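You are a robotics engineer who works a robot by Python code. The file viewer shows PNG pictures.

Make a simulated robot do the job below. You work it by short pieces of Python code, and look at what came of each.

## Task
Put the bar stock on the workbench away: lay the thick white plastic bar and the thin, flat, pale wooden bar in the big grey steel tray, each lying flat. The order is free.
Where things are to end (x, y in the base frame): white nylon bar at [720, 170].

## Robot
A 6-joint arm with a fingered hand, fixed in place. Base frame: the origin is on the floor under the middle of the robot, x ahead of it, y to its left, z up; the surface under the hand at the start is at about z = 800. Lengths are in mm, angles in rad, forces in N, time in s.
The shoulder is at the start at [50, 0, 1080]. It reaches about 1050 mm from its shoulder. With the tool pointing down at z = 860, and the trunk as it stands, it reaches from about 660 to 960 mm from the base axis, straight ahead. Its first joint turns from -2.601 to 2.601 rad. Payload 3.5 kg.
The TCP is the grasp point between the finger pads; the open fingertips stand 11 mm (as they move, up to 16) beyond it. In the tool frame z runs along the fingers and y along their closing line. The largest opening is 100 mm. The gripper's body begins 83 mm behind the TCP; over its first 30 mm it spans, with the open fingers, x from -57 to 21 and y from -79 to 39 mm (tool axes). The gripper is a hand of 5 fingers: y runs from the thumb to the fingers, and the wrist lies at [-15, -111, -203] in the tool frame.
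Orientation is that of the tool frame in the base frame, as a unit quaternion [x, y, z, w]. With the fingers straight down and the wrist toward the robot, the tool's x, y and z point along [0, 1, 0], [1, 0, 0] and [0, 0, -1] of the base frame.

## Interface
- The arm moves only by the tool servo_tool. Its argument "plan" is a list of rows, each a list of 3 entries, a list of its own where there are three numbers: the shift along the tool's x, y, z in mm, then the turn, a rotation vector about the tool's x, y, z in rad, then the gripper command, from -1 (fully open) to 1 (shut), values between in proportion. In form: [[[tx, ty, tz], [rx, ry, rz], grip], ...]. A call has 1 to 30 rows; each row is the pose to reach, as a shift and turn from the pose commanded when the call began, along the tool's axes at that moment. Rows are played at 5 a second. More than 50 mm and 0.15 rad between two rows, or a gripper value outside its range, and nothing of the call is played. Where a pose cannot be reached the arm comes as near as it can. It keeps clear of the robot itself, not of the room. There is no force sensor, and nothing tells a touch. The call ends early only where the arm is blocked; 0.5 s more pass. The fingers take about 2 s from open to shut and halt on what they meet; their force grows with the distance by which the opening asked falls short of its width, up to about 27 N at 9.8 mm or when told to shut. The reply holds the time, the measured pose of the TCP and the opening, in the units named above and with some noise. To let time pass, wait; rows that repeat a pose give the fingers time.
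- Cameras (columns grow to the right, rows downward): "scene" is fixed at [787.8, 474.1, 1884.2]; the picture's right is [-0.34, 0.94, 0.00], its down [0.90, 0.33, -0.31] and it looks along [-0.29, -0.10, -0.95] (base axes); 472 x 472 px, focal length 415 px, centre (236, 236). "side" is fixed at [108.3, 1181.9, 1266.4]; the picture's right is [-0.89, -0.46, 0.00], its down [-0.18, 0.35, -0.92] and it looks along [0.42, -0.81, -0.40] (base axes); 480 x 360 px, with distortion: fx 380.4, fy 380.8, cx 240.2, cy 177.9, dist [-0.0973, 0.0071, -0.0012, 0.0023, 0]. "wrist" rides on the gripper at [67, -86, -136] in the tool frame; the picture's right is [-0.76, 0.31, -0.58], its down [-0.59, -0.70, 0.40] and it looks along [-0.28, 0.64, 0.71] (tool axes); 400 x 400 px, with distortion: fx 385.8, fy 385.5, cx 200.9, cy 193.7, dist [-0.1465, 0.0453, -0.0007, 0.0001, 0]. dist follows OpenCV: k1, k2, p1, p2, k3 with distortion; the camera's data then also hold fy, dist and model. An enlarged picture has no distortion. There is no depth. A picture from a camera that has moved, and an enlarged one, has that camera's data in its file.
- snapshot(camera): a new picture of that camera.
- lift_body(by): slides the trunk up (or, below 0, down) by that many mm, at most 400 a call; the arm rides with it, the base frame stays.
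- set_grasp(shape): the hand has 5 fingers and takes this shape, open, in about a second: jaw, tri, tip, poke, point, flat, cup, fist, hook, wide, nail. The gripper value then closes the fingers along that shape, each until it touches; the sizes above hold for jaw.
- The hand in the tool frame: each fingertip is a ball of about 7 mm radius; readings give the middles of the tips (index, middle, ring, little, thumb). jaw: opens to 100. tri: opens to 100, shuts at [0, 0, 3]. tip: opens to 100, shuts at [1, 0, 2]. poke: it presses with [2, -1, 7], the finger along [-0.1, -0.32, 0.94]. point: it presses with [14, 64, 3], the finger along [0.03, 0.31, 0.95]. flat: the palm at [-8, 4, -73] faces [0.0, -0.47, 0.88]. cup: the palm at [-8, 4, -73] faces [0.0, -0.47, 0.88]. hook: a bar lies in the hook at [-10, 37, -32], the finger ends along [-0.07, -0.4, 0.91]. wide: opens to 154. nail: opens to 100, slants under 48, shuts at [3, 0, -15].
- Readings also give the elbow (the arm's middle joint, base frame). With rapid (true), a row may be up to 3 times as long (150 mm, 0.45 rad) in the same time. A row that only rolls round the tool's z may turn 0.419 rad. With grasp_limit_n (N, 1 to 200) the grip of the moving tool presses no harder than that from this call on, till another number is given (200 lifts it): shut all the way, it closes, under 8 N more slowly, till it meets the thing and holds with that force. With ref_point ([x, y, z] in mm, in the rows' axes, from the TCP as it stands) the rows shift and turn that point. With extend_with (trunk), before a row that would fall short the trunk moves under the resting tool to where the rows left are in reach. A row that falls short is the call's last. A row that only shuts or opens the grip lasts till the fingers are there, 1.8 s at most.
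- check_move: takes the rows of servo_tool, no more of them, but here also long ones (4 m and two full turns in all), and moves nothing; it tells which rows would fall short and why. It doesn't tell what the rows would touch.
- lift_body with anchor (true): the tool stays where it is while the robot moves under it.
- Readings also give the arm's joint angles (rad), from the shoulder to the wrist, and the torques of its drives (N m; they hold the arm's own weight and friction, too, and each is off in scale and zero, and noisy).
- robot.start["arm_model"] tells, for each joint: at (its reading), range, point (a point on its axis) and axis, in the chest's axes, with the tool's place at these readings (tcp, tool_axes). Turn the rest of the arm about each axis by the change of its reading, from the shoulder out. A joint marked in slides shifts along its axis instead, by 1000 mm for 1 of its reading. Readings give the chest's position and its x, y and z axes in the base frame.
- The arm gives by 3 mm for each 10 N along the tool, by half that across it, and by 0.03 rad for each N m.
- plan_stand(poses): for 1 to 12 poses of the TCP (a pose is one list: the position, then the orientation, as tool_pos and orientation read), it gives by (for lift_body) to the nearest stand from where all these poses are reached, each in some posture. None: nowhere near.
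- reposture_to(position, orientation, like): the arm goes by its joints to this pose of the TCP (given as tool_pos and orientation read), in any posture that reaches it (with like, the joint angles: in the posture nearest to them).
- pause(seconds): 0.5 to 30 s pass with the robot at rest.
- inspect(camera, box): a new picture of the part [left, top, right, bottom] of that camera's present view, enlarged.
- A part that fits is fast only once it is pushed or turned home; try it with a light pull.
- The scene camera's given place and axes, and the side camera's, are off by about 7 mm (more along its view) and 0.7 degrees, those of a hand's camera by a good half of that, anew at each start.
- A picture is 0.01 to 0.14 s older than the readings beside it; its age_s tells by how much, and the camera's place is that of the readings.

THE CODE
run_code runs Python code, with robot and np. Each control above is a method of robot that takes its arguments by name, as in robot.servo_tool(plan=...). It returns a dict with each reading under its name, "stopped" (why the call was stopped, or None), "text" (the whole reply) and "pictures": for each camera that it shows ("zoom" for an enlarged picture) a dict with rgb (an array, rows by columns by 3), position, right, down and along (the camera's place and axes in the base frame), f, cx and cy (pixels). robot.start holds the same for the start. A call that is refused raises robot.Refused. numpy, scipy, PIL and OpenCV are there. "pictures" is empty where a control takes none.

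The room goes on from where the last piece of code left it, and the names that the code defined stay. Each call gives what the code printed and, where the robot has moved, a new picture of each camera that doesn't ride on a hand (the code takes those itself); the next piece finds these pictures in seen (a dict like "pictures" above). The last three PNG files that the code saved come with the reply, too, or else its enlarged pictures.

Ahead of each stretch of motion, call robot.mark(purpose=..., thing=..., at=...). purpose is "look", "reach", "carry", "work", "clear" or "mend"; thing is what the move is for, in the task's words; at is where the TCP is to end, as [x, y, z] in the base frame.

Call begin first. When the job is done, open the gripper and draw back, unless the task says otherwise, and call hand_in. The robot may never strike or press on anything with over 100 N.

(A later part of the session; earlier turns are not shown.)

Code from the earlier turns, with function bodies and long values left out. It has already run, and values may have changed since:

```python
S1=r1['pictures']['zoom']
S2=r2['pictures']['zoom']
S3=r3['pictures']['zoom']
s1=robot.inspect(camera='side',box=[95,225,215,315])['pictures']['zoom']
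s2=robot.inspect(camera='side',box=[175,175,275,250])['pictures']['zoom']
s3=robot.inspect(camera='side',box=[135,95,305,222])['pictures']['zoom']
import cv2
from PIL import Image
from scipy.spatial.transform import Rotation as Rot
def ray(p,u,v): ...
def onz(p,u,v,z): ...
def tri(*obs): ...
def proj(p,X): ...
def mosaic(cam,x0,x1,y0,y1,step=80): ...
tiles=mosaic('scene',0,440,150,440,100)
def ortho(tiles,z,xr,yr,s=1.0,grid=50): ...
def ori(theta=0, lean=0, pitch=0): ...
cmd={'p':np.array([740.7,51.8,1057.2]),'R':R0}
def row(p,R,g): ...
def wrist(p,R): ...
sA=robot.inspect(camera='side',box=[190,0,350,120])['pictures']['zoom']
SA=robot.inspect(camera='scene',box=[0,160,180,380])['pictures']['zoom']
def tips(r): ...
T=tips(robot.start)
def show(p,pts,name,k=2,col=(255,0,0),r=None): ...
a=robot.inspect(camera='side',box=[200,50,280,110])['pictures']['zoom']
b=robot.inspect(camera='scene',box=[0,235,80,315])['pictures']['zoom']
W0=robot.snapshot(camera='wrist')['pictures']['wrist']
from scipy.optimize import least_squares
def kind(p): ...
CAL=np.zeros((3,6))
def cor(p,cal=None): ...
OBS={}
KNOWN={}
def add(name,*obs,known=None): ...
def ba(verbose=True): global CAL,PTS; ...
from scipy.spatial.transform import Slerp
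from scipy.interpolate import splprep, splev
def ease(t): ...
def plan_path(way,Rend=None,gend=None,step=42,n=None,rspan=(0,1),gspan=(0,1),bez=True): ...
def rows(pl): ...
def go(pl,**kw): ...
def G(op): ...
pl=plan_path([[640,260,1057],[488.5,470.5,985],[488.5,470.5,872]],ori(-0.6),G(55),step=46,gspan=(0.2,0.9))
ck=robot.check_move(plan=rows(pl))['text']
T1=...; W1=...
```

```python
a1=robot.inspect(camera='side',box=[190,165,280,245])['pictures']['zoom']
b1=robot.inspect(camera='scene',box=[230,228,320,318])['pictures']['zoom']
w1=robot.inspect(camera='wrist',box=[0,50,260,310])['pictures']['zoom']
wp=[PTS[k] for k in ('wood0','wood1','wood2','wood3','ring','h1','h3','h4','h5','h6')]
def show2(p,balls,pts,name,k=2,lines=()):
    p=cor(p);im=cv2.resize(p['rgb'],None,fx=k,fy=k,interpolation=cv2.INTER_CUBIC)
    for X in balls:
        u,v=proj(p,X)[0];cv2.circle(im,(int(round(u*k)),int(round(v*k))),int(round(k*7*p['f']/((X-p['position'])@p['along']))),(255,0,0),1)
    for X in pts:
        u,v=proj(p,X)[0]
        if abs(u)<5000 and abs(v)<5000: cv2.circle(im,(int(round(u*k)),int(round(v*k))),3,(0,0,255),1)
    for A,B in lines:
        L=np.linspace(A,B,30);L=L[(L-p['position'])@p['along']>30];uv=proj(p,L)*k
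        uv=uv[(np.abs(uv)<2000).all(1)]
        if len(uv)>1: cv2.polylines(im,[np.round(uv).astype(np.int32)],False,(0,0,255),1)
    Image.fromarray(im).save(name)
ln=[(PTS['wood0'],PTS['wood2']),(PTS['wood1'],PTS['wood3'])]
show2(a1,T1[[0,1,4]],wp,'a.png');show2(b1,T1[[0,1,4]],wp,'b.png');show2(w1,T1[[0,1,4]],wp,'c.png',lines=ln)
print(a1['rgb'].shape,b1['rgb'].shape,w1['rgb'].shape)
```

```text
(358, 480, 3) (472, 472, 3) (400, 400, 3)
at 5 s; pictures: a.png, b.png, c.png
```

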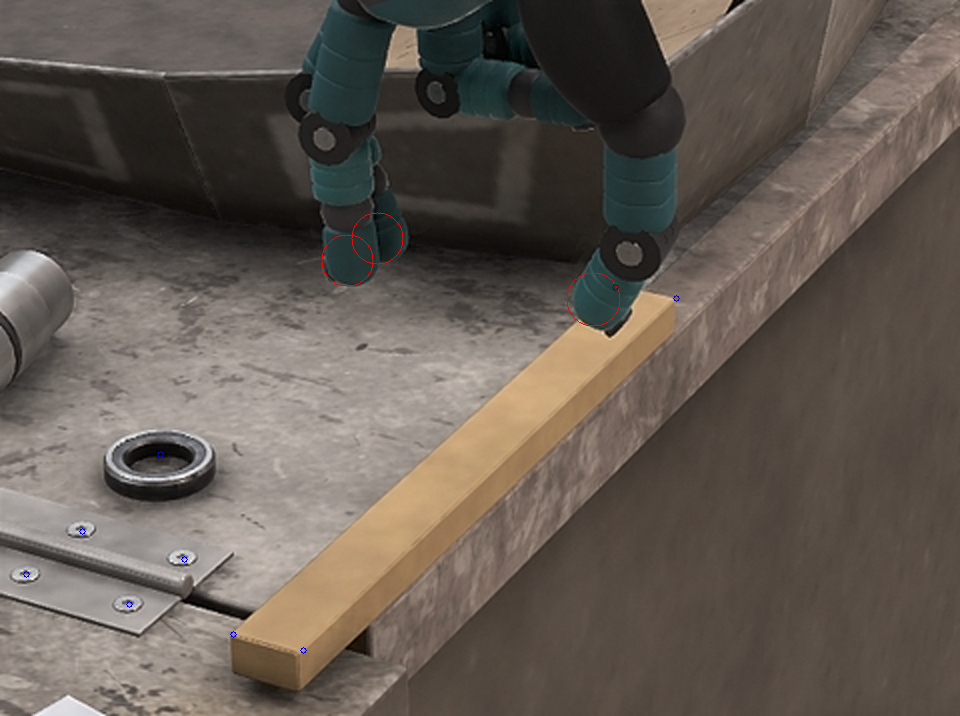

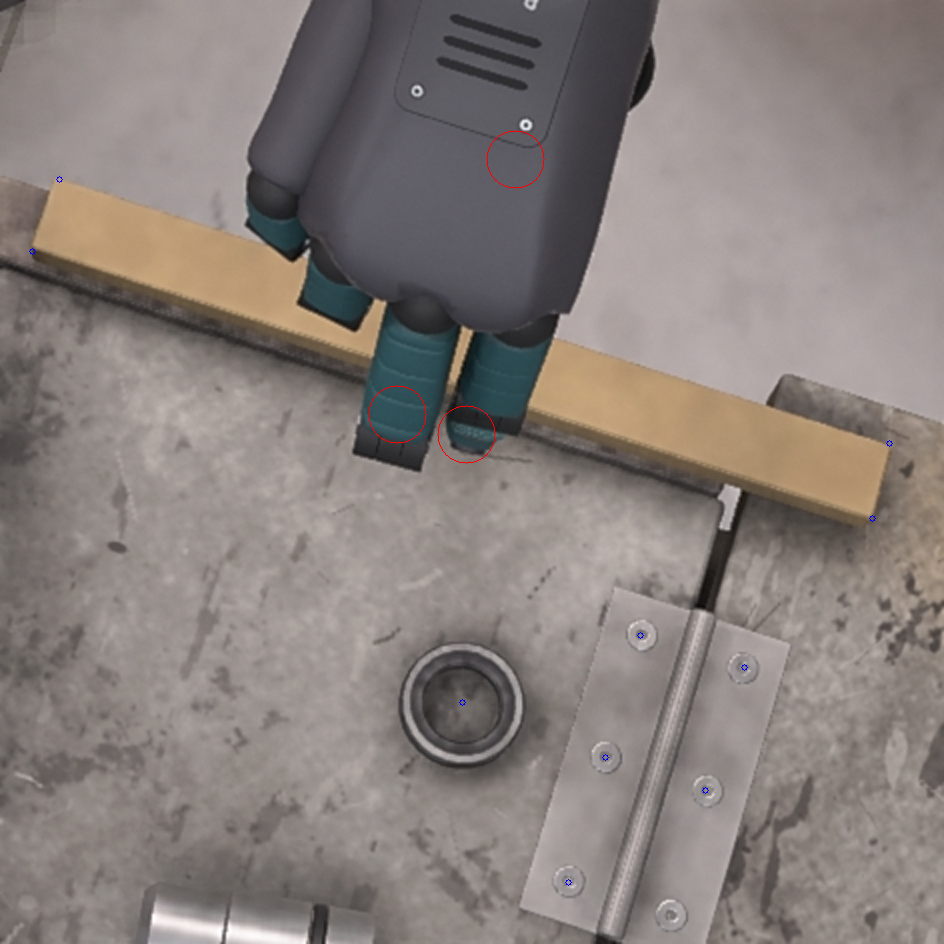

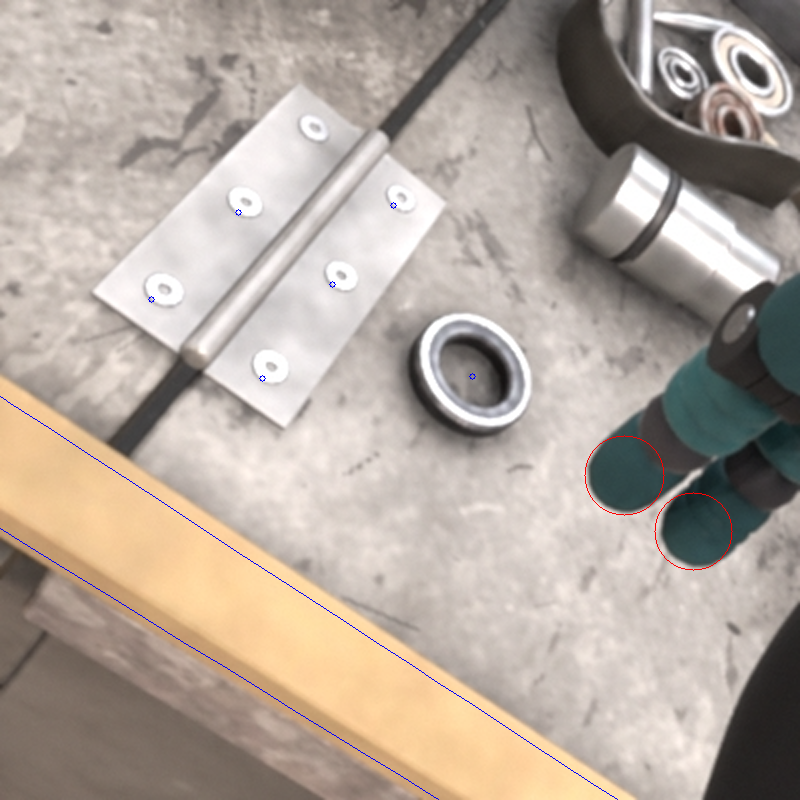

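```python
h=lambda p,u,v,s=0.6:(p,u/2,v/2,s)
OBS['h1']=[h(b1,743,667),h(a1,128,604),h(w1,164,289)]
OBS['h3']=[h(b1,641,635),h(a1,182,558),h(w1,270,366)]
OBS['h5']=[h(b1,605,757),h(a1,81,529),h(w1,341,275)]
OBS['h6']=[h(b1,707,790),h(a1,25,574),h(w1,245,201)]
OBS['h4']=[h(b1,569,881),(s2,23,220),h(w1,401,197)]
OBS['h7']=[h(b1,671,915),h(w1,314,127)]
OBS['ring']=[h(b1,462,704),h(a1,160,455),h(w1,474,370)]
OBS['wood0']=[h(b1,58,179),h(a1,676,299)]
OBS['wood1']=[h(b1,33,246),(s2,361,105)]
OBS['wood2']=[h(b1,890,445),h(a1,298,654)]
OBS['wood3']=[h(b1,873,514),h(a1,232,637)]
add('ix1',h(a1,348,260),h(w1,626,473),h(b1,470,428,2),known=T1[0])
add('md1',h(a1,382,238,1),h(w1,698,530),known=T1[1])
add('th1',h(a1,597,303,1),h(W1,330,684,1),known=T1[4])
ba()
c_=lambda *o:cor(o[0])
zt=np.mean([PTS['wood%d'%i][2] for i in range(4)])
print('edges by wrist',zt,[onz(cor(w1),u/2,v/2,zt) for u,v in [(0,378),(634,800),(0,510),(468,800)]])
# thickness
A=PTS['wood2']
for dz in (8,10,12): print(dz,proj(cor(a1),A-[0,0,dz])*2)
```

```text
[[-1.9 -5.7  7.6  3.2  1.6 19.2]
 [ 0.6 -0.7 -2.5 -0.6  1.  -1.9]
 [-0.5  0.8  0.5 -1.7 -0.8 -3.5]]
th0 [ 682.    51.9 1053.8] sd [0.6 0.6 0.6] [0.6, 0.0, 0.6]
ix0 [ 795.9   58.3 1057.3] sd [0.6 0.6 0.6] [0.5, 0.8, 0.4]
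rg0 [ 797.6   23.9 1056.9] sd [0.6 0.6 0.6] [0.6, 0.3]
md0 [ 797.7   41.  1053.1] sd [0.7 0.6 0.7] [0.5]
wood0 [481.4 360.7 816. ] sd [0.9 1.  1.1] [0.2, 0.2]
wood1 [500.4 360.6 815.9] sd [0.9 1.  1.3] [0.1, 0.3]
wood2 [480.5 579.8 816.7] sd [0.9 1.  1.1] [0.3, 0.3]
wood3 [498.8 580.6 816.7] sd [0.9 1.  1.1] [0.4, 0.4]
white0 [518.3 846.5 837.1] sd [1.4 1.3 1.7] [0.1, 0.1]
white1 [536.7 842.3 837.4] sd [1.5 1.3 1.7] [0.6, 0.6]
white2 [470.3 663.2 844.4] sd [1.3 1.2 1.4] [1.1, 1.2]
white3 [493.6 657.1 845.6] sd [1.1 1.2 1.4] [0.2, 0.2]
ring [574.5 498.3 807. ] sd [0.9 0.8 1. ] [0.3, 0.4, 0.4]
h1 [543.  561.6 803.3] sd [0.9 0.9 1.1] [0.2, 0.2, 0.3]
h3 [543.3 535.5 803. ] sd [0.9 0.9 1. ] [0.2, 0.2, 0.2]
h4 [607.3 536.1 803.1] sd [0.9 0.9 1.1] [0.1, 0.3, 0.1]
h5 [575.3 535.7 803.2] sd [0.9 0.9 1. ] [0.1, 0.1, 0.1]
h6 [575.1 561.8 803.3] sd [0.9 0.9 1. ] [0.1, 0.1, 0.2]
d1 [638.1 664.9 813.2] sd [1.2 1.2 1.5] [0.2, 0.2]
d2 [641.  703.9 813.9] sd [1.3 1.2 1.6] [0.2, 0.2]
trA [496.7 339.  880.7] sd [0.9 1.2 1.2] [0.2, 0.2]
trB [651.6 380.4 862.6] sd [2.1 1.4 1.3] [2.5, 3.0]
trC [705.8  47.4 858.7] sd [1.2 1.4 1.4] [0.9, 1.3, 1.1]
trD [857.2  71.1 821.7] sd [1.4 1.6 2.4] [0.4, 2.7, 0.8]
chisel [569.6  33.9 961.2] sd [1.7 2.5 2.4] [0.4, 0.4]
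shelfc [882.8  36.9 952.7] sd [2.  2.1 2.2] [1.7, 1.2, 3.0]
brass [911.2 212.1 805.4] sd [2.3 2.  4.9] [1.4, 1.5]
h7 [607.1 562.  803.3] sd [1.  0.9 1.3] [0.0, 0.0]
ix1 [523.6 478.5 869.8] sd [0.6 0.5 0.6] [0.6, 0.2, 0.3]
md1 [523.7 461.3 869.1] sd [0.6 0.6 0.6] [0.4, 0.2]
th1 [454.  469.5 869.9] sd [0.6 0.6 0.6] [0.5, 0.6]
edges by wrist 816.3413694620906 [array([499.8, 569.2, 816.3]), array([500.7, 425.7, 816.3]), array([480.5, 554.9, 816.3]), array([481.8, 459.4, 816.3])]
8 [[299.9 681.6]]
10 [[300.1 688.6]]
12 [[300.3 695.5]]
at 5 s; pictures: none, as the robot has not moved
```

```python
print('lip far edge',[onz(cor(b1),u/2,v/2,806) for u,v in [(0,260),(718,492)]])
robot.mark(purpose='reach',thing='thin flat pale wooden bar',at=[490.3,470.5,816.5])
pl=plan_path([[490,471.3,845],[490,471.3,815.5]],ori(-0.2,0,0),G(38),n=5,gspan=(0,0.9))
r=go(pl);T2=tips(r);print(T2)
a2=robot.inspect(camera='side',box=[205,185,265,230])['pictures']['zoom']
w2=robot.snapshot(camera='wrist')['pictures']['wrist']
ln=[(PTS['wood0'],PTS['wood2']),(PTS['wood1'],PTS['wood3'])]
show2(a2,T2[[0,1,4]],[],'a.png');show2(w2,T2[[0,1,4]],[],'c.png',lines=ln)
```

```text
lip far edge [array([503.9, 352.8, 806. ]), array([502.9, 543.2, 806. ])]
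time: 6.5
tool_pos: [490.2, 470.9, 815.6]
orientation: [0.705, 0.709, 0.001, 0.0]
opening: 36.2
shape: tri
fingertips: [[8.8, 25.5, 5.5], [-9.3, 26.3, 4.6], [-24.3, -17.4, -40.8], [-32.9, -15.6, -49.4], [0.5, -25.3, 3.6]]
joint angles: [-0.942, 1.463, 0.0, 0.084, -0.572, -1.11, 1.103]
joint torques: [-0.18, 16.01, 0.1, -3.39, -0.3, 0.34, 0.4]
elbow: [322.9, 374.5, 1031.5]
joints allow a turn about the tool's z of: [1.571, -3.142]
trunk travel left (down, up): [-575.0, 135.0]
chest position: [-1.4, 2.2, 1080.5]
chest axes: [[1.0, 0.0, 0.0011], [0.0, 1.0, -0.0017], [-0.0011, 0.0017, 1.0]]
cmd [490.  471.3 815.5] err [ 0.2 -0.4  0.1] [ 0.1 -0.1  0.1]
[[515.7 479.9 810.1]
 [516.6 461.8 811. ]
 [472.9 446.4 856.3]
 [474.7 437.8 864.9]
 [464.9 471.3 812. ]]
at 6 s; pictures: scene, side, a.png, c.png
```

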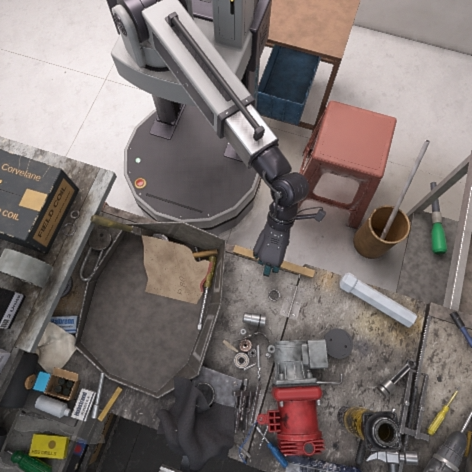

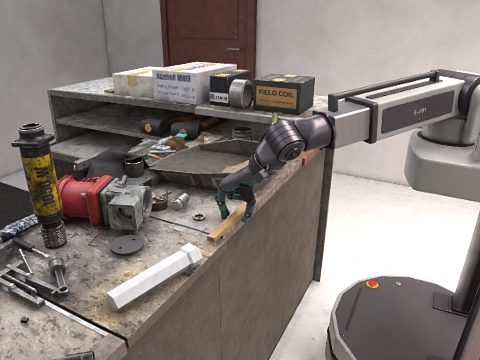

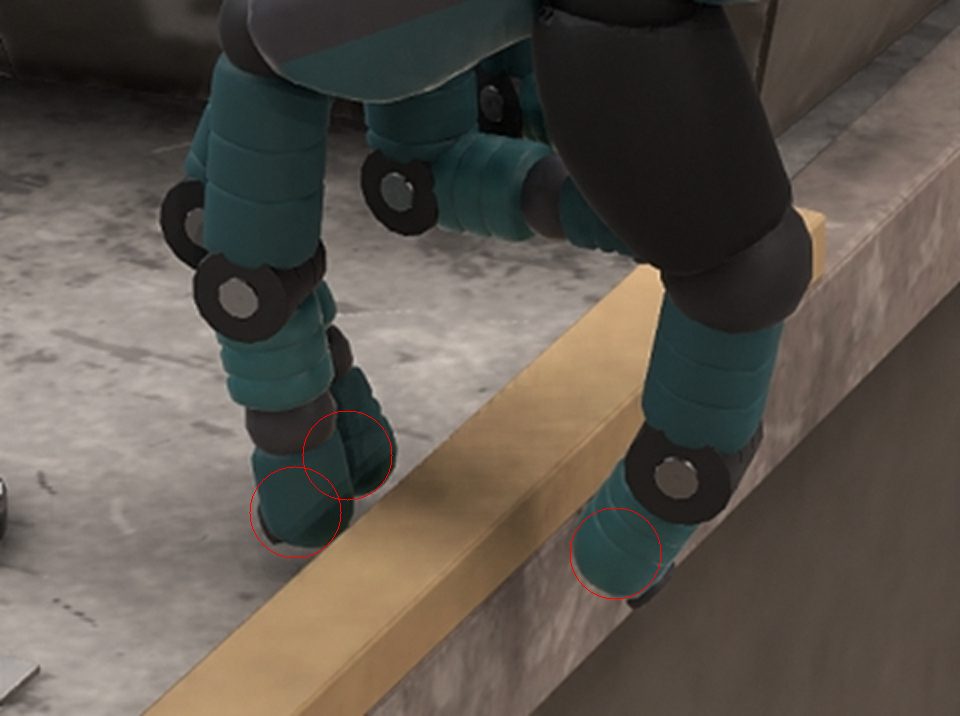

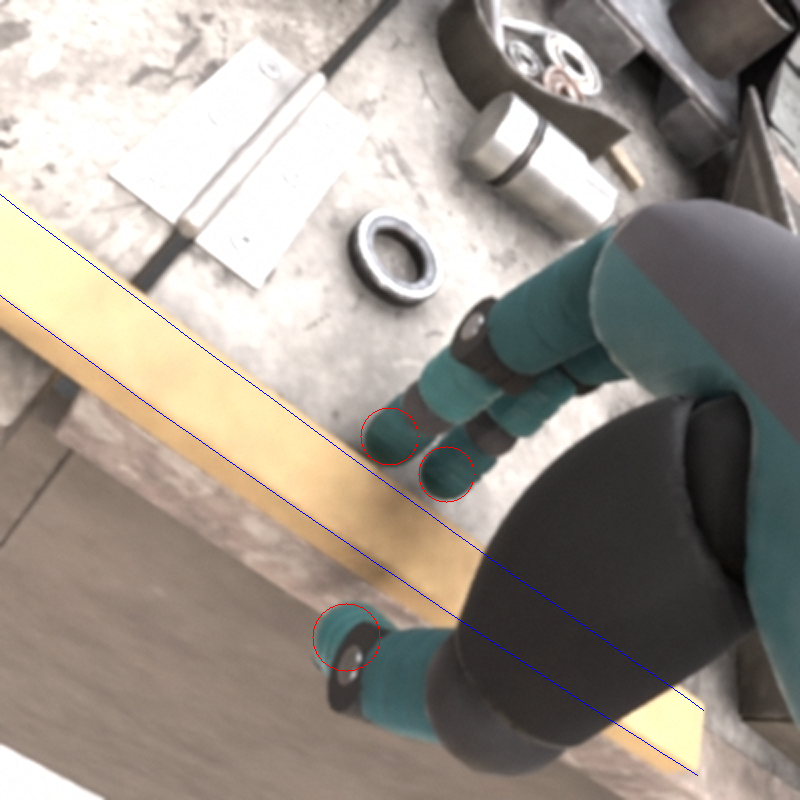

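```python
robot.mark(purpose='reach',thing='thin flat pale wooden bar',at=[490.3,470.9,817.3])
p=np.array([490.1,471.3,817.2])
r=go([(p,cmd['R'],G(28)),(p,cmd['R'],1.0)],grasp_limit_n=12);T3=tips(r);print(T3)
a3=robot.inspect(camera='side',box=[200,185,270,245])['pictures']['zoom']
w3=robot.snapshot(camera='wrist')['pictures']['wrist']
show2(a3,T3[[0,1,4]],wp[:4],'a.png');show2(w3,T3[[0,1,4]],[],'c.png',lines=ln)
```

```text
time: 8.4
tool_pos: [490.3, 470.9, 816.2]
orientation: [0.705, 0.709, 0.001, 0.0]
opening: 15.7
shape: tri
fingertips: [[8.9, 15.5, 3.7], [-9.5, 13.8, 4.4], [-22.6, -18.2, -45.8], [-32.4, -16.6, -56.3], [0.3, -14.8, 2.0]]
joint angles: [-0.941, 1.464, 0.0, 0.084, -0.571, -1.112, 1.101]
joint torques: [-0.29, 15.69, -0.24, -3.53, -0.24, 0.3, 0.43]
elbow: [319.1, 373.1, 1028.2]
joints allow a turn about the tool's z of: [1.571, -3.142]
trunk travel left (down, up): [-575.0, 135.0]
chest position: [-1.4, 2.2, 1080.5]
chest axes: [[1.0, 0.0, 0.0011], [0.0, 1.0, -0.0017], [-0.0011, 0.0017, 1.0]]
cmd [490.1 471.3 817.2] err [ 0.2 -0.4 -1. ] [ 0.1 -0.1  0.1]
[[505.8 479.9 812.5]
 [504.2 461.5 811.8]
 [472.2 448.1 861.9]
 [473.8 438.3 872.4]
 [475.5 471.1 814.2]]
at 8 s; pictures: scene, side, a.png, c.png
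```

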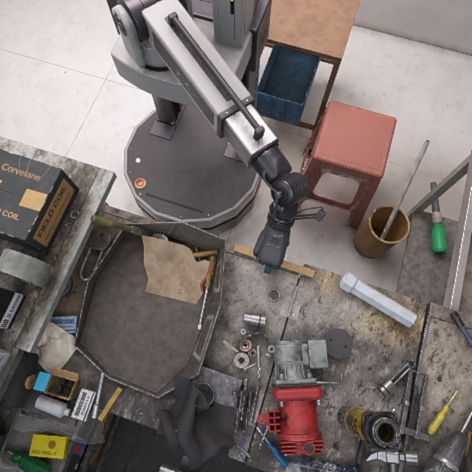

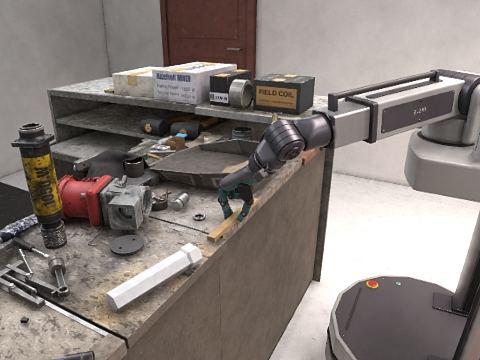

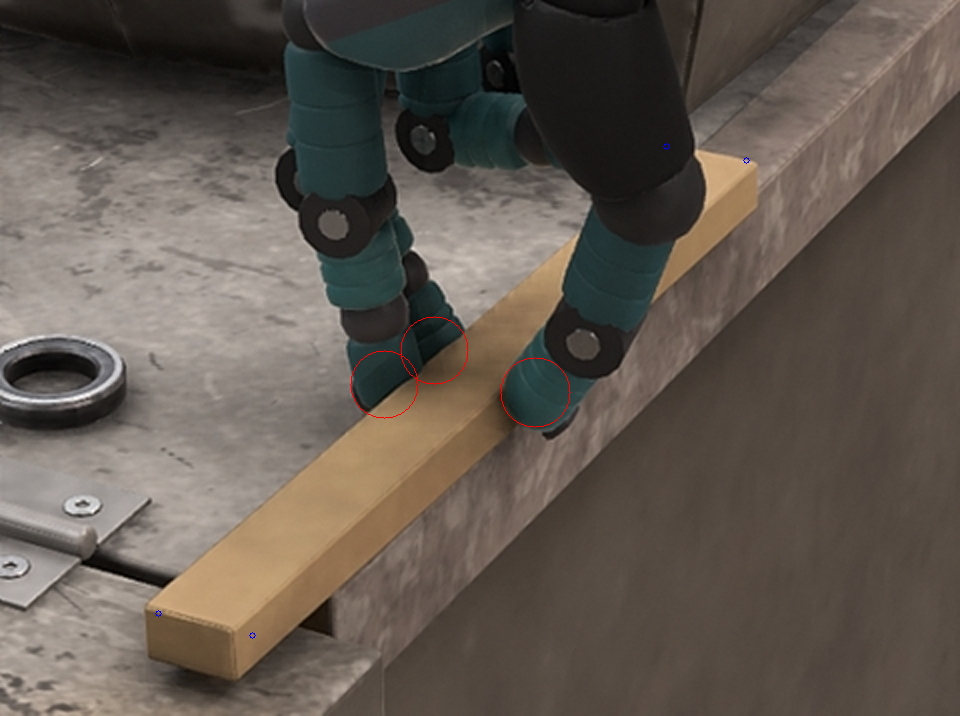

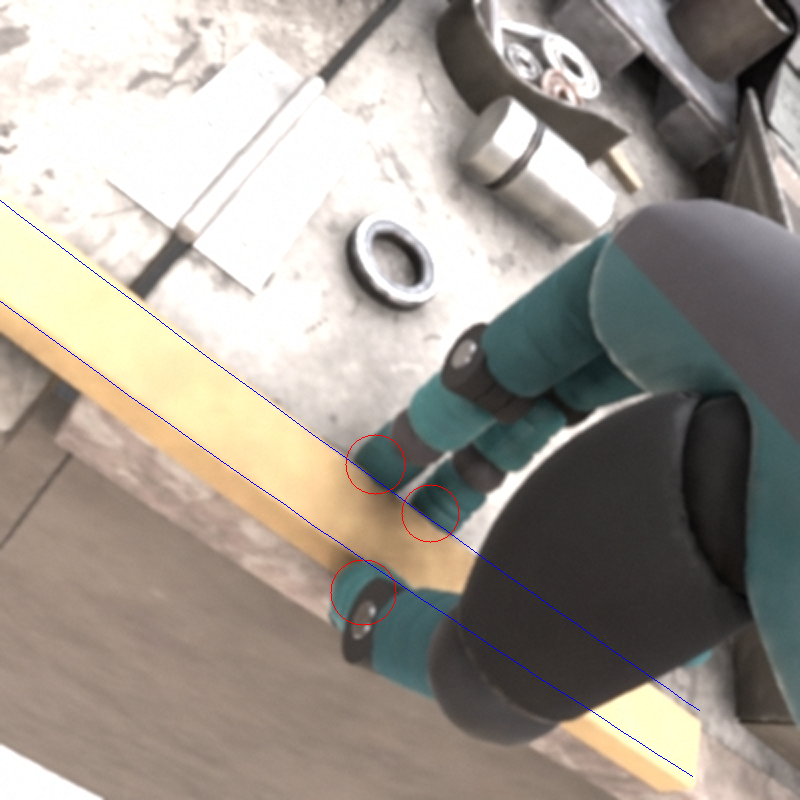

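```python
im=ortho([cor(t) for t in tiles],803,(440,920),(-30,450),2)
def drawbar(im,c,th,L,W,x0=440,y0=-30,s=2,col=(255,0,0)):
    d=np.array([np.sin(np.radians(th)),np.cos(np.radians(th))]);n=np.array([d[1],-d[0]])
    P=np.array([np.array(c)+a*d*L/2+b*n*W/2 for a,b in [(1,1),(1,-1),(-1,-1),(-1,1)]])
    cv2.polylines(im,[np.round(np.stack([(P[:,1]-y0)*s,(P[:,0]-x0)*s],1)).astype(np.int32)],True,col,1)
drawbar(im,(720,170),25,205,42);drawbar(im,(816,208),3,220,20,col=(0,255,0))
Image.fromarray(im).save('map2.png')
```

```text
at 8 s; pictures: map2.png
```

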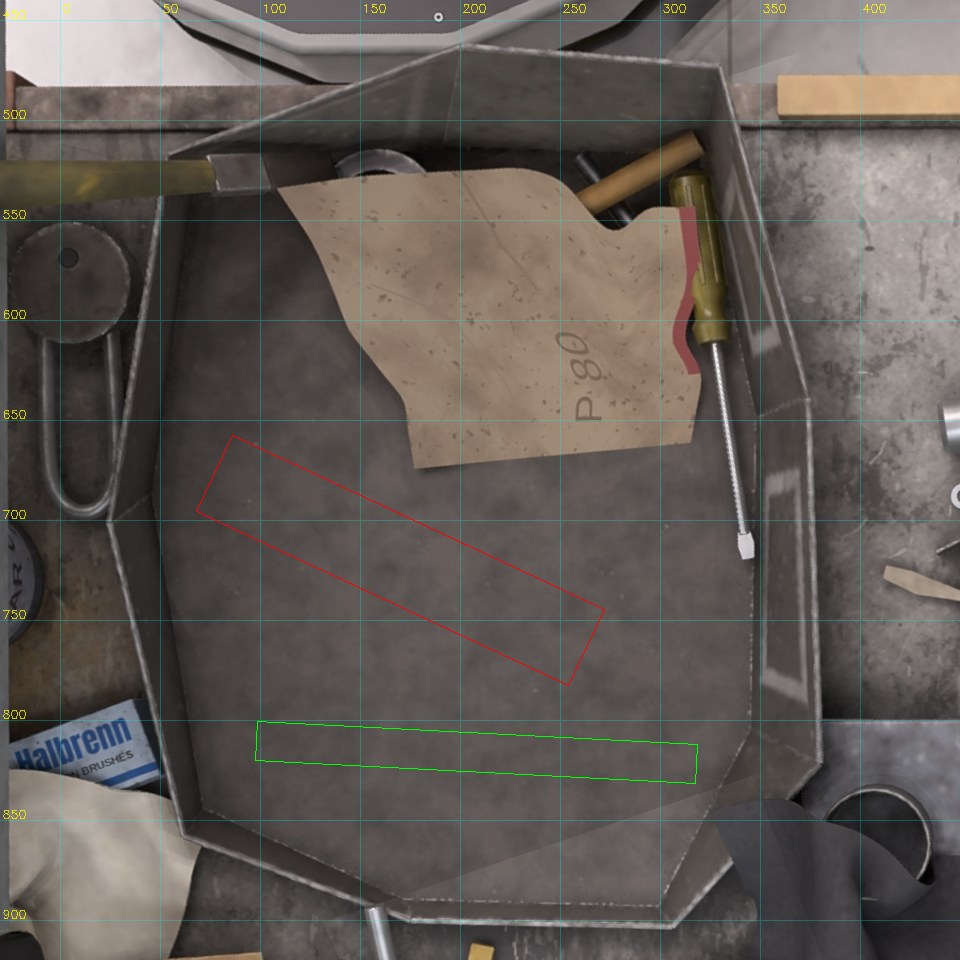

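```python
pl=plan_path([[490,471.3,900],[490,474,960],[520,480,965],[790,225,965],[817,200,930],[817,200,845]],ori(1.5),step=40,rspan=(0.2,0.9))
for p,R,g in pl: print(p,'left end',p+R.apply([-110,0,10]))
ck=robot.check_move(plan=rows(pl))['text'];print(ck)
```

```text
[490.1 471.3 830.2] left end [490.5 361.3 820.2]
[490.5 471.4 856.3] left end [490.9 361.4 846.3]
[496.  469.3 894.9] left end [496.4 359.3 884.9]
[516.1 456.8 925.2] left end [516.5 346.8 915.2]
[545.1 435.6 940.2] left end [545.4 325.6 930.2]
[575.4 411.8 947.2] left end [575.4 301.8 937.2]
[605.6 387.1 950.3] left end [605.3 277.1 940.3]
[635.6 361.9 950.8] left end [634.8 251.9 940.8]
[665.3 336.5 949.4] left end [664.  226.5 939.4]
[694.6 310.8 946.1] left end [692.9 200.8 936.1]
[723.7 285.1 940.8] left end [721.5 175.1 930.8]
[752.1 259.5 932.7] left end [749.6 149.5 922.7]
[779.6 234.6 920.2] left end [776.8 124.6 910.2]
[803.6 212.5 899. ] left end [800.7 102.5 889. ]
[814.5 202.3 874.1] left end [811.6  92.4 864.1]
[816.8 200.2 854.8] left end [813.9  90.2 844.8]
[817. 200. 845.] left end [814.1  90.  835. ]
every row is in reach
fingertips at the last pose, as now bent (base frame): [[832.0, 209.0, 841.0], [831.0, 191.0, 841.0], [799.0, 177.0, 891.0], [799.0, 168.0, 900.0], [801.0, 200.0, 843.0]]
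at 8 s; pictures: scene, side
```

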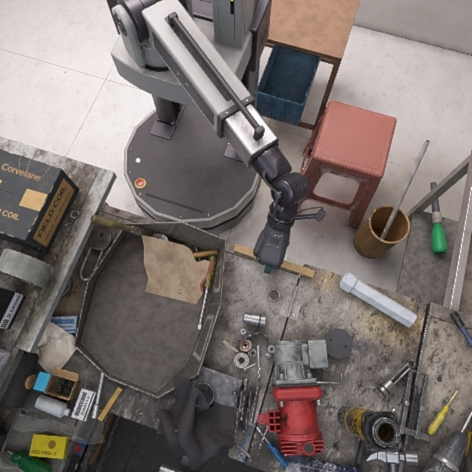

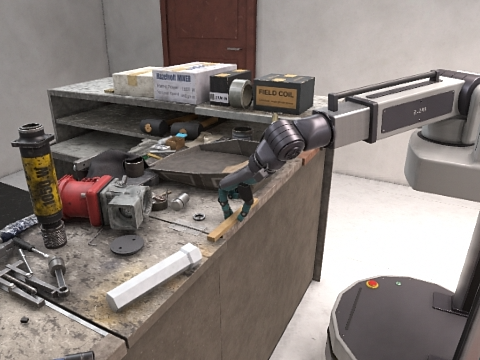

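```python
robot.mark(purpose='carry',thing='thin flat pale wooden bar',at=[817,200,813])
r=go(pl);T4=tips(r);r4=r
a4=robot.inspect(camera='side',box=[145,115,245,190])['pictures']['zoom']
b4=robot.inspect(camera='scene',box=[70,290,200,420])['pictures']['zoom']
w4=robot.snapshot(camera='wrist')['pictures']['wrist']
show2(a4,T4[[0,1,4]],[],'a.png');show2(b4,T4[[0,1,4]],[],'b.png');show2(w4,T4[[0,1,4]],[],'c.png')
```

```text
time: 12.3
tool_pos: [818.5, 199.9, 845.3]
orientation: [0.714, 0.7, -0.001, -0.002]
opening: 0.3
shape: tri
fingertips: [[8.6, 7.4, 2.2], [-9.9, 5.0, 3.7], [-24.2, -17.3, -41.0], [-33.5, -15.9, -49.3], [0.8, -7.7, 3.3]]
joint angles: [-0.276, 1.525, 0.0, 0.204, -0.222, -0.916, 0.377]
joint torques: [-0.44, 19.22, -0.38, -1.75, 0.04, 0.77, 0.43]
elbow: [612.8, 157.5, 1053.3]
joints allow a turn about the tool's z of: [1.396, -1.745]
trunk travel left (down, up): [-575.0, 135.0]
chest position: [-0.0, 1.4, 1079.5]
chest axes: [[1.0, -0.0001, 0.0004], [0.0001, 1.0, -0.0011], [-0.0004, 0.0011, 1.0]]
cmd [817. 200. 845.] err [ 1.5 -0.1  0.3] [0.1 0.2 0.4]
at 12 s; pictures: scene, side, a.png, b.png, c.png
```

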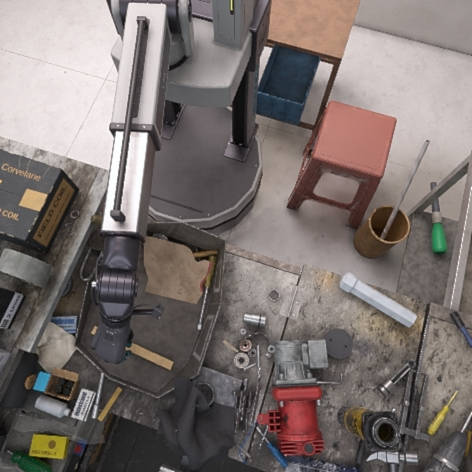

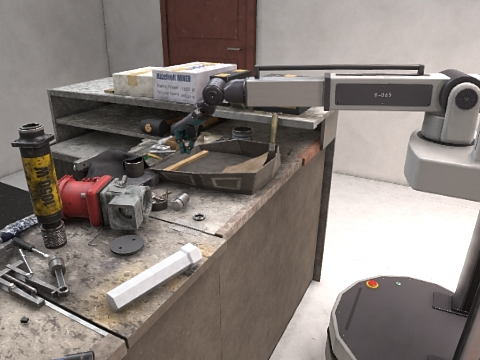

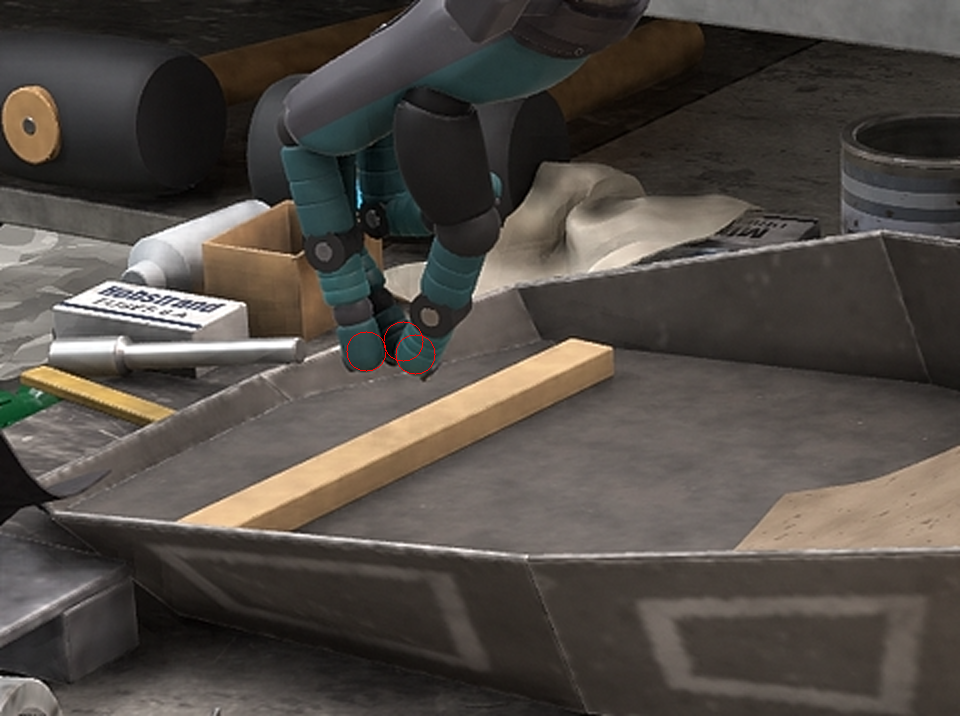

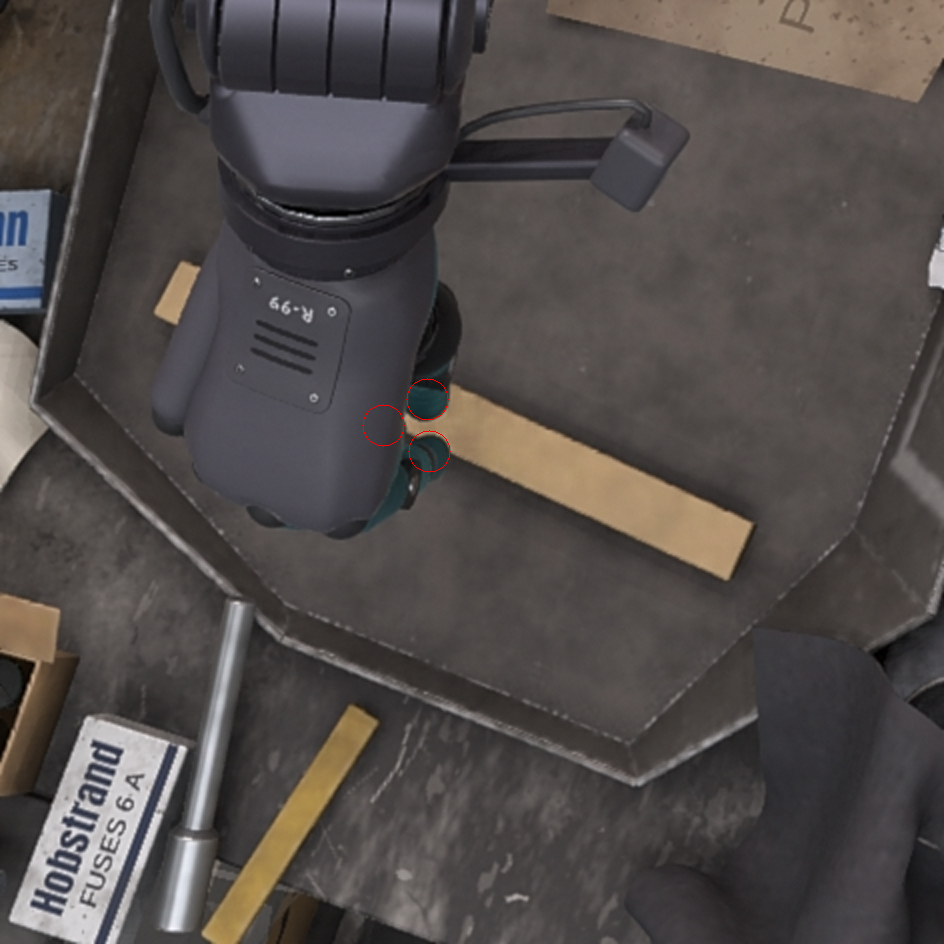

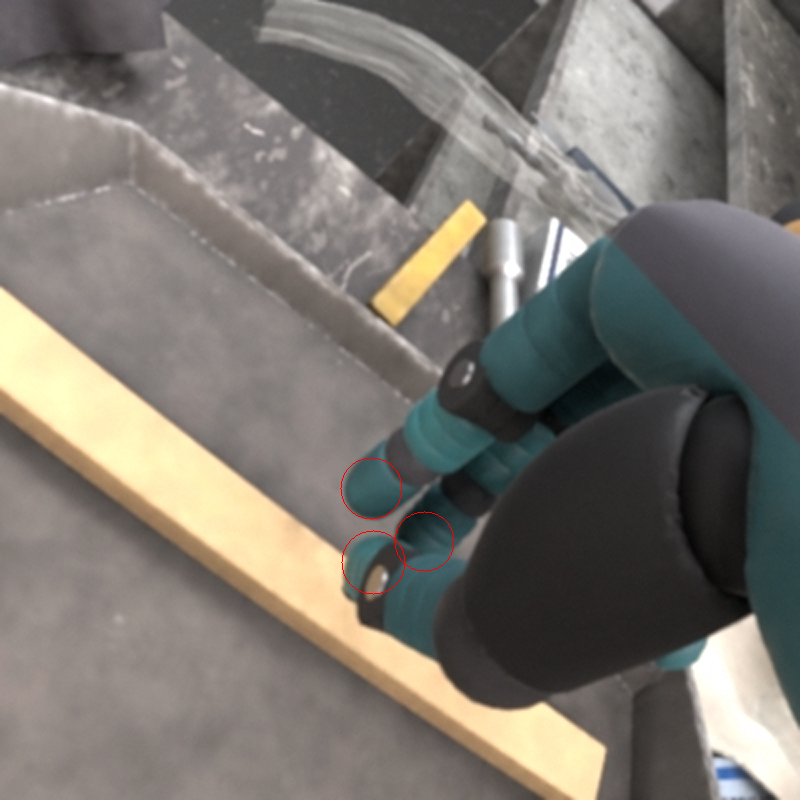

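```python
add('ix4',h(a4,364,350),h(w4,371,486),h(b4,429,452,1.5),known=T4[0])
add('th4',h(a4,416,357,1),h(w4,371,566,1),known=T4[4])
add('wdA',h(b4,154,311),h(a4,573,339),h(w4,607,748))
add('wdB',h(b4,181,261),h(a4,613,348))
add('flD',h(b4,77,374,1),h(a4,541,338,1),h(w4,633,695,1))
add('flE',h(b4,632,744,1),h(w4,132,181,1))
add('flF',h(b4,286,605,1),h(a4,294,401,1))
add('rimE',h(b4,637,784,1),h(w4,135,122,1))
add('br2',h(b4,357,705,1),h(w4,398,319,1));add('br3',h(b4,379,722,1),h(w4,373,301,1))
add('sp',h(b4,549,14,1),h(a4,785,493,1))
ba()
zt=PTS['wdA'][2]
print([onz(cor(b4),u/2,v/2,zt) for u,v in [(754,523),(728,580),(154,311),(181,261)]])
print('wrist',[onz(cor(w4),u/2,v/2,zt) for u,v in [(0,286),(0,391),(607,748)]])
```

```text
[[-1.7 -4.8  7.1  4.   1.1 21.1]
 [-0.5 -0.3 -3.2 -0.2  2.1 -2.2]
 [-0.5  0.7  1.2 -2.1 -0.6 -3.2]]
th0 [ 681.9   51.8 1053.9] sd [0.6 0.6 0.6] [0.4, 0.5, 0.8]
ix0 [ 795.8   58.2 1057.4] sd [0.6 0.6 0.6] [0.6, 0.8, 0.6]
rg0 [ 797.5   23.9 1057. ] sd [0.6 0.6 0.6] [0.8, 0.4]
md0 [ 797.7   41.  1053.1] sd [0.7 0.6 0.7] [0.5]
wood0 [481.4 360.5 815.9] sd [0.8 0.9 1. ] [0.1, 0.1]
wood1 [500.5 360.4 815.7] sd [0.8 0.9 1.2] [0.2, 0.4]
wood2 [480.9 579.7 816.3] sd [0.9 0.9 1.1] [0.2, 0.2]
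wood3 [499.2 580.4 816.2] sd [0.9 0.9 1.1] [0.3, 0.3]
white0 [519.2 846.6 836.3] sd [1.3 1.2 1.5] [0.2, 0.2]
white1 [537.7 842.3 836.5] sd [1.3 1.2 1.5] [0.5, 0.5]
white2 [470.8 663.1 843.9] sd [1.3 1.2 1.4] [1.2, 1.3]
white3 [494.1 657.1 845. ] sd [1.1 1.1 1.3] [0.3, 0.3]
ring [574.9 498.  806.6] sd [0.8 0.8 0.9] [0.3, 0.4, 0.5]
h1 [543.4 561.4 802.8] sd [0.8 0.8 1. ] [0.2, 0.2, 0.3]
h3 [543.7 535.3 802.6] sd [0.8 0.8 1. ] [0.2, 0.2, 0.2]
h4 [607.7 535.8 802.6] sd [0.8 0.8 1. ] [0.1, 0.2, 0.1]
h5 [575.7 535.4 802.7] sd [0.8 0.8 0.9] [0.1, 0.1, 0.1]
h6 [575.5 561.5 802.8] sd [0.8 0.8 0.9] [0.1, 0.1, 0.1]
d1 [638.8 664.6 812.5] sd [1.1 1.1 1.4] [0.2, 0.2]
d2 [641.7 703.6 813.1] sd [1.1 1.1 1.4] [0.2, 0.2]
trA [496.8 338.8 880.6] sd [0.9 1.1 1.2] [0.2, 0.2]
trB [651.9 379.9 862.3] sd [2.  1.3 1.2] [2.4, 2.9]
trC [705.7  46.8 858.7] sd [1.1 1.3 1.3] [1.2, 1.4, 0.9]
trD [857.   70.3 821.9] sd [1.2 1.4 2.3] [0.3, 2.4, 0.7]
chisel [569.4  33.5 961.5] sd [1.6 2.5 2.3] [0.6, 0.5]
shelfc [882.7  36.4 952.9] sd [1.9 2.  2.2] [1.6, 1.3, 2.6]
brass [911.  211.4 806.1] sd [2.2 1.9 4.9] [1.6, 1.7]
h7 [607.6 561.7 802.8] sd [0.9 0.8 1.2] [0.0, 0.0]
ix1 [523.7 478.5 869.7] sd [0.6 0.5 0.6] [0.7, 0.3, 0.2]
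md1 [523.7 461.4 869. ] sd [0.6 0.5 0.6] [0.3, 0.2]
th1 [454.  469.5 869.9] sd [0.6 0.6 0.6] [0.6, 0.5]
ix4 [826.4 208.5 843.3] sd [0.5 0.5 0.6] [0.3, 0.1, 0.8]
th4 [810.5 200.8 841.7] sd [0.6 0.6 0.6] [0.6, 0.4]
wdA [815.2  91.2 813.3] sd [0.8 1.1 1. ] [0.3, 0.3, 0.3]
wdB [796.5  92.8 813.1] sd [0.9 1.1 1. ] [0.1, 0.1]
flD [843.2  70.9 802.6] sd [1.1 1.4 1.4] [0.2, 0.1, 0.3]
flE [893.2 298.4 801.8] sd [1.3 1.  2.2] [0.6, 0.6]
flF [889.3 170.1 801. ] sd [1.2 1.3 1.5] [0.9, 0.9]
rimE [902.8 307.  812.8] sd [1.2 1.  2.1] [0.1, 0.1]
br2 [910.7 207.2 807.3] sd [1.4 1.1 2.3] [0.8, 0.8]
br3 [913.7 216.1 803.8] sd [1.4 1.1 2.1] [0.3, 0.3]
sp [674.5 179.  807.2] sd [1.  1.3 1.4] [0.2, 0.2]
[array([813.5, 313.5, 813.3]), array([833.5, 312. , 813.3]), array([815. ,  91.2, 813.3]), array([796.5,  92.9, 813.3])]
wrist [array([832.3, 301.9, 813.3]), array([810.5, 286.6, 813.3]), array([815.6,  90.9, 813.3])]
at 12 s; pictures: none, as the robot has not moved
```

```python
b5=robot.inspect(camera='scene',box=[335,255,425,345])['pictures']['zoom']
a5=robot.inspect(camera='side',box=[102,237,206,315])['pictures']['zoom']
wp2=[PTS['white%d'%i] for i in range(4)]
show2(a5,[],wp2,'a.png');show2(b5,[],wp2,'b.png')
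```

```text
at 12 s; pictures: a.png, b.png
```

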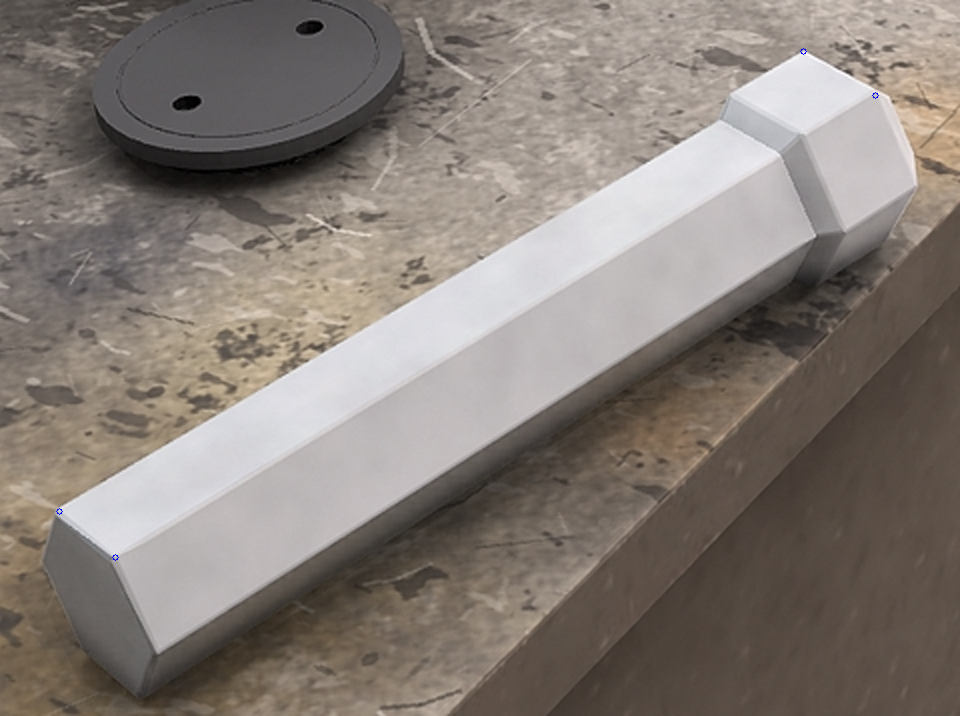

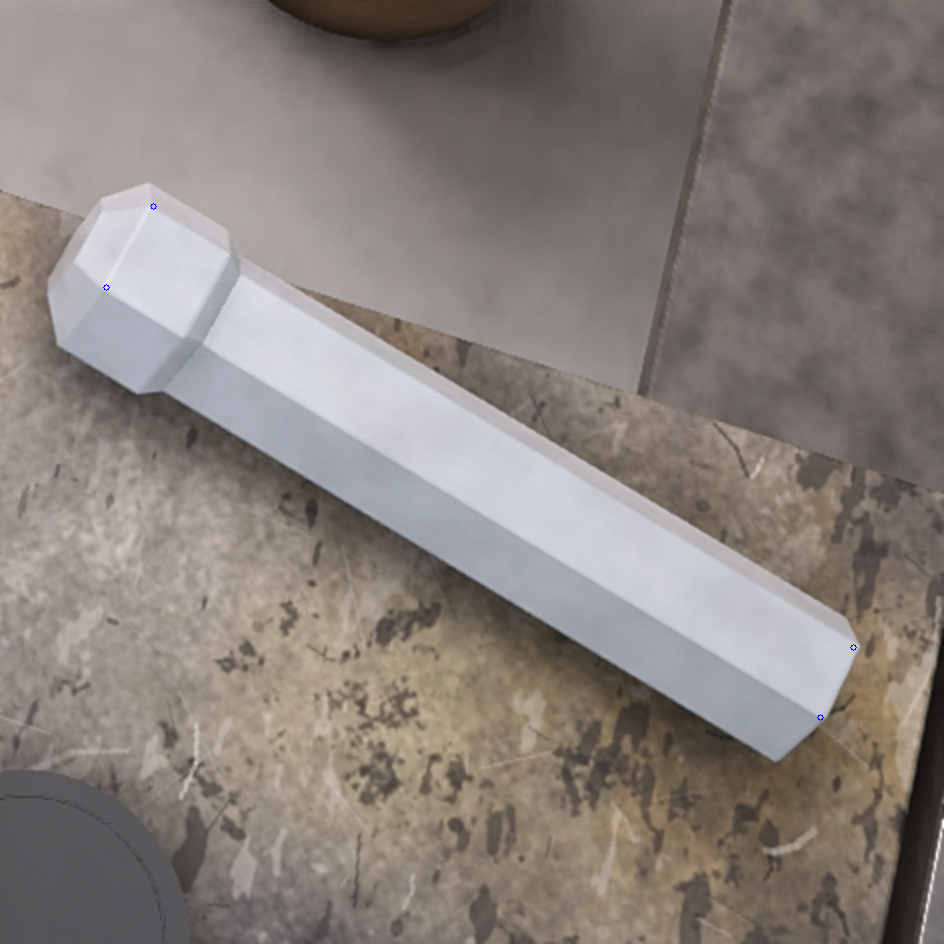

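```python
def t2(b,a): return tri((cor(b5),b[0]/2,b[1]/2),(cor(a5),a[0]/2,a[1]/2))
Q={}
for n,b_,a_ in [('en',(854,647),(115,558)),('ef',(820,717),(59,513)),('jn',(239,276),(780,155)),('jf',(203,345),(722,123)),('hn',(229,254),(803,135)),('hf',(184,337),(732,96)),('tn',(153,204),(877,92)),('tf',(106,287),(804,52))]:
    Q[n],e=t2(b_,a_);print(n,Q[n],e)
E=(Q['en']+Q['ef'])/2;J=(Q['jn']+Q['jf'])/2;d=(E-J)/np.linalg.norm(E-J)
print(E,J,d*100,'theta',np.degrees(np.arctan2(d[0],d[1])),'side',np.linalg.norm(Q['en']-Q['ef']),np.linalg.norm(Q['jn']-Q['jf']),np.linalg.norm(Q['tn']-Q['tf']))
n_=np.array([d[1],-d[0],0]);n_/=np.linalg.norm(n_);up=np.cross(n_,d)
def hexa(c,s): return [c+s*(np.cos(t)*n_+np.sin(t)*up) for t in np.radians(np.arange(0,360,60))]
s=20;cE=E-up*s*0.866+d*0.5;cJ=J-up*s*0.866
H1,H2=hexa(cE,s),hexa(cJ,s);cT=cJ-d*45;H3=hexa(cT,14)
L=[(H1[i],H1[(i+1)%6]) for i in range(6)]+[(H1[i],H2[i]) for i in range(6)]+[(H3[i],H3[(i+1)%6]) for i in range(6)]
show2(a5,[],[],'a.png',lines=L);show2(b5,[],[],'b.png',lines=L)
print(cE,cJ,cT,(cE+cT)/2)
```

```text
en [519.1 846.8 836.3] [0.0, 0.0]
ef [537.7 842.5 836.1] [0.0, 0.0]
jn [479.9 687.6 840.1] [0.1, 0.1]
jf [498.8 683.3 839.8] [0.3, 0.3]
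hn [476.5 683.3 843.8] [0.0, 0.0]
hf [499.5 677.9 843.5] [0.2, 0.2]
tn [470.6 662.8 844.6] [0.1, 0.1]
tf [494.1 657.1 844.7] [0.0, 0.0]
[528.4 844.6 836.2] [489.4 685.5 839.9] [23.8 97.1 -2.3] theta 13.785619702560576 side 19.110076121121324 19.424645821871504 24.226667793394153
[528.4 844.7 818.9] [489.3 685.1 822.6] [478.6 641.4 823.6] [503.5 743.1 821.3]
at 12 s; pictures: a.png, b.png
```

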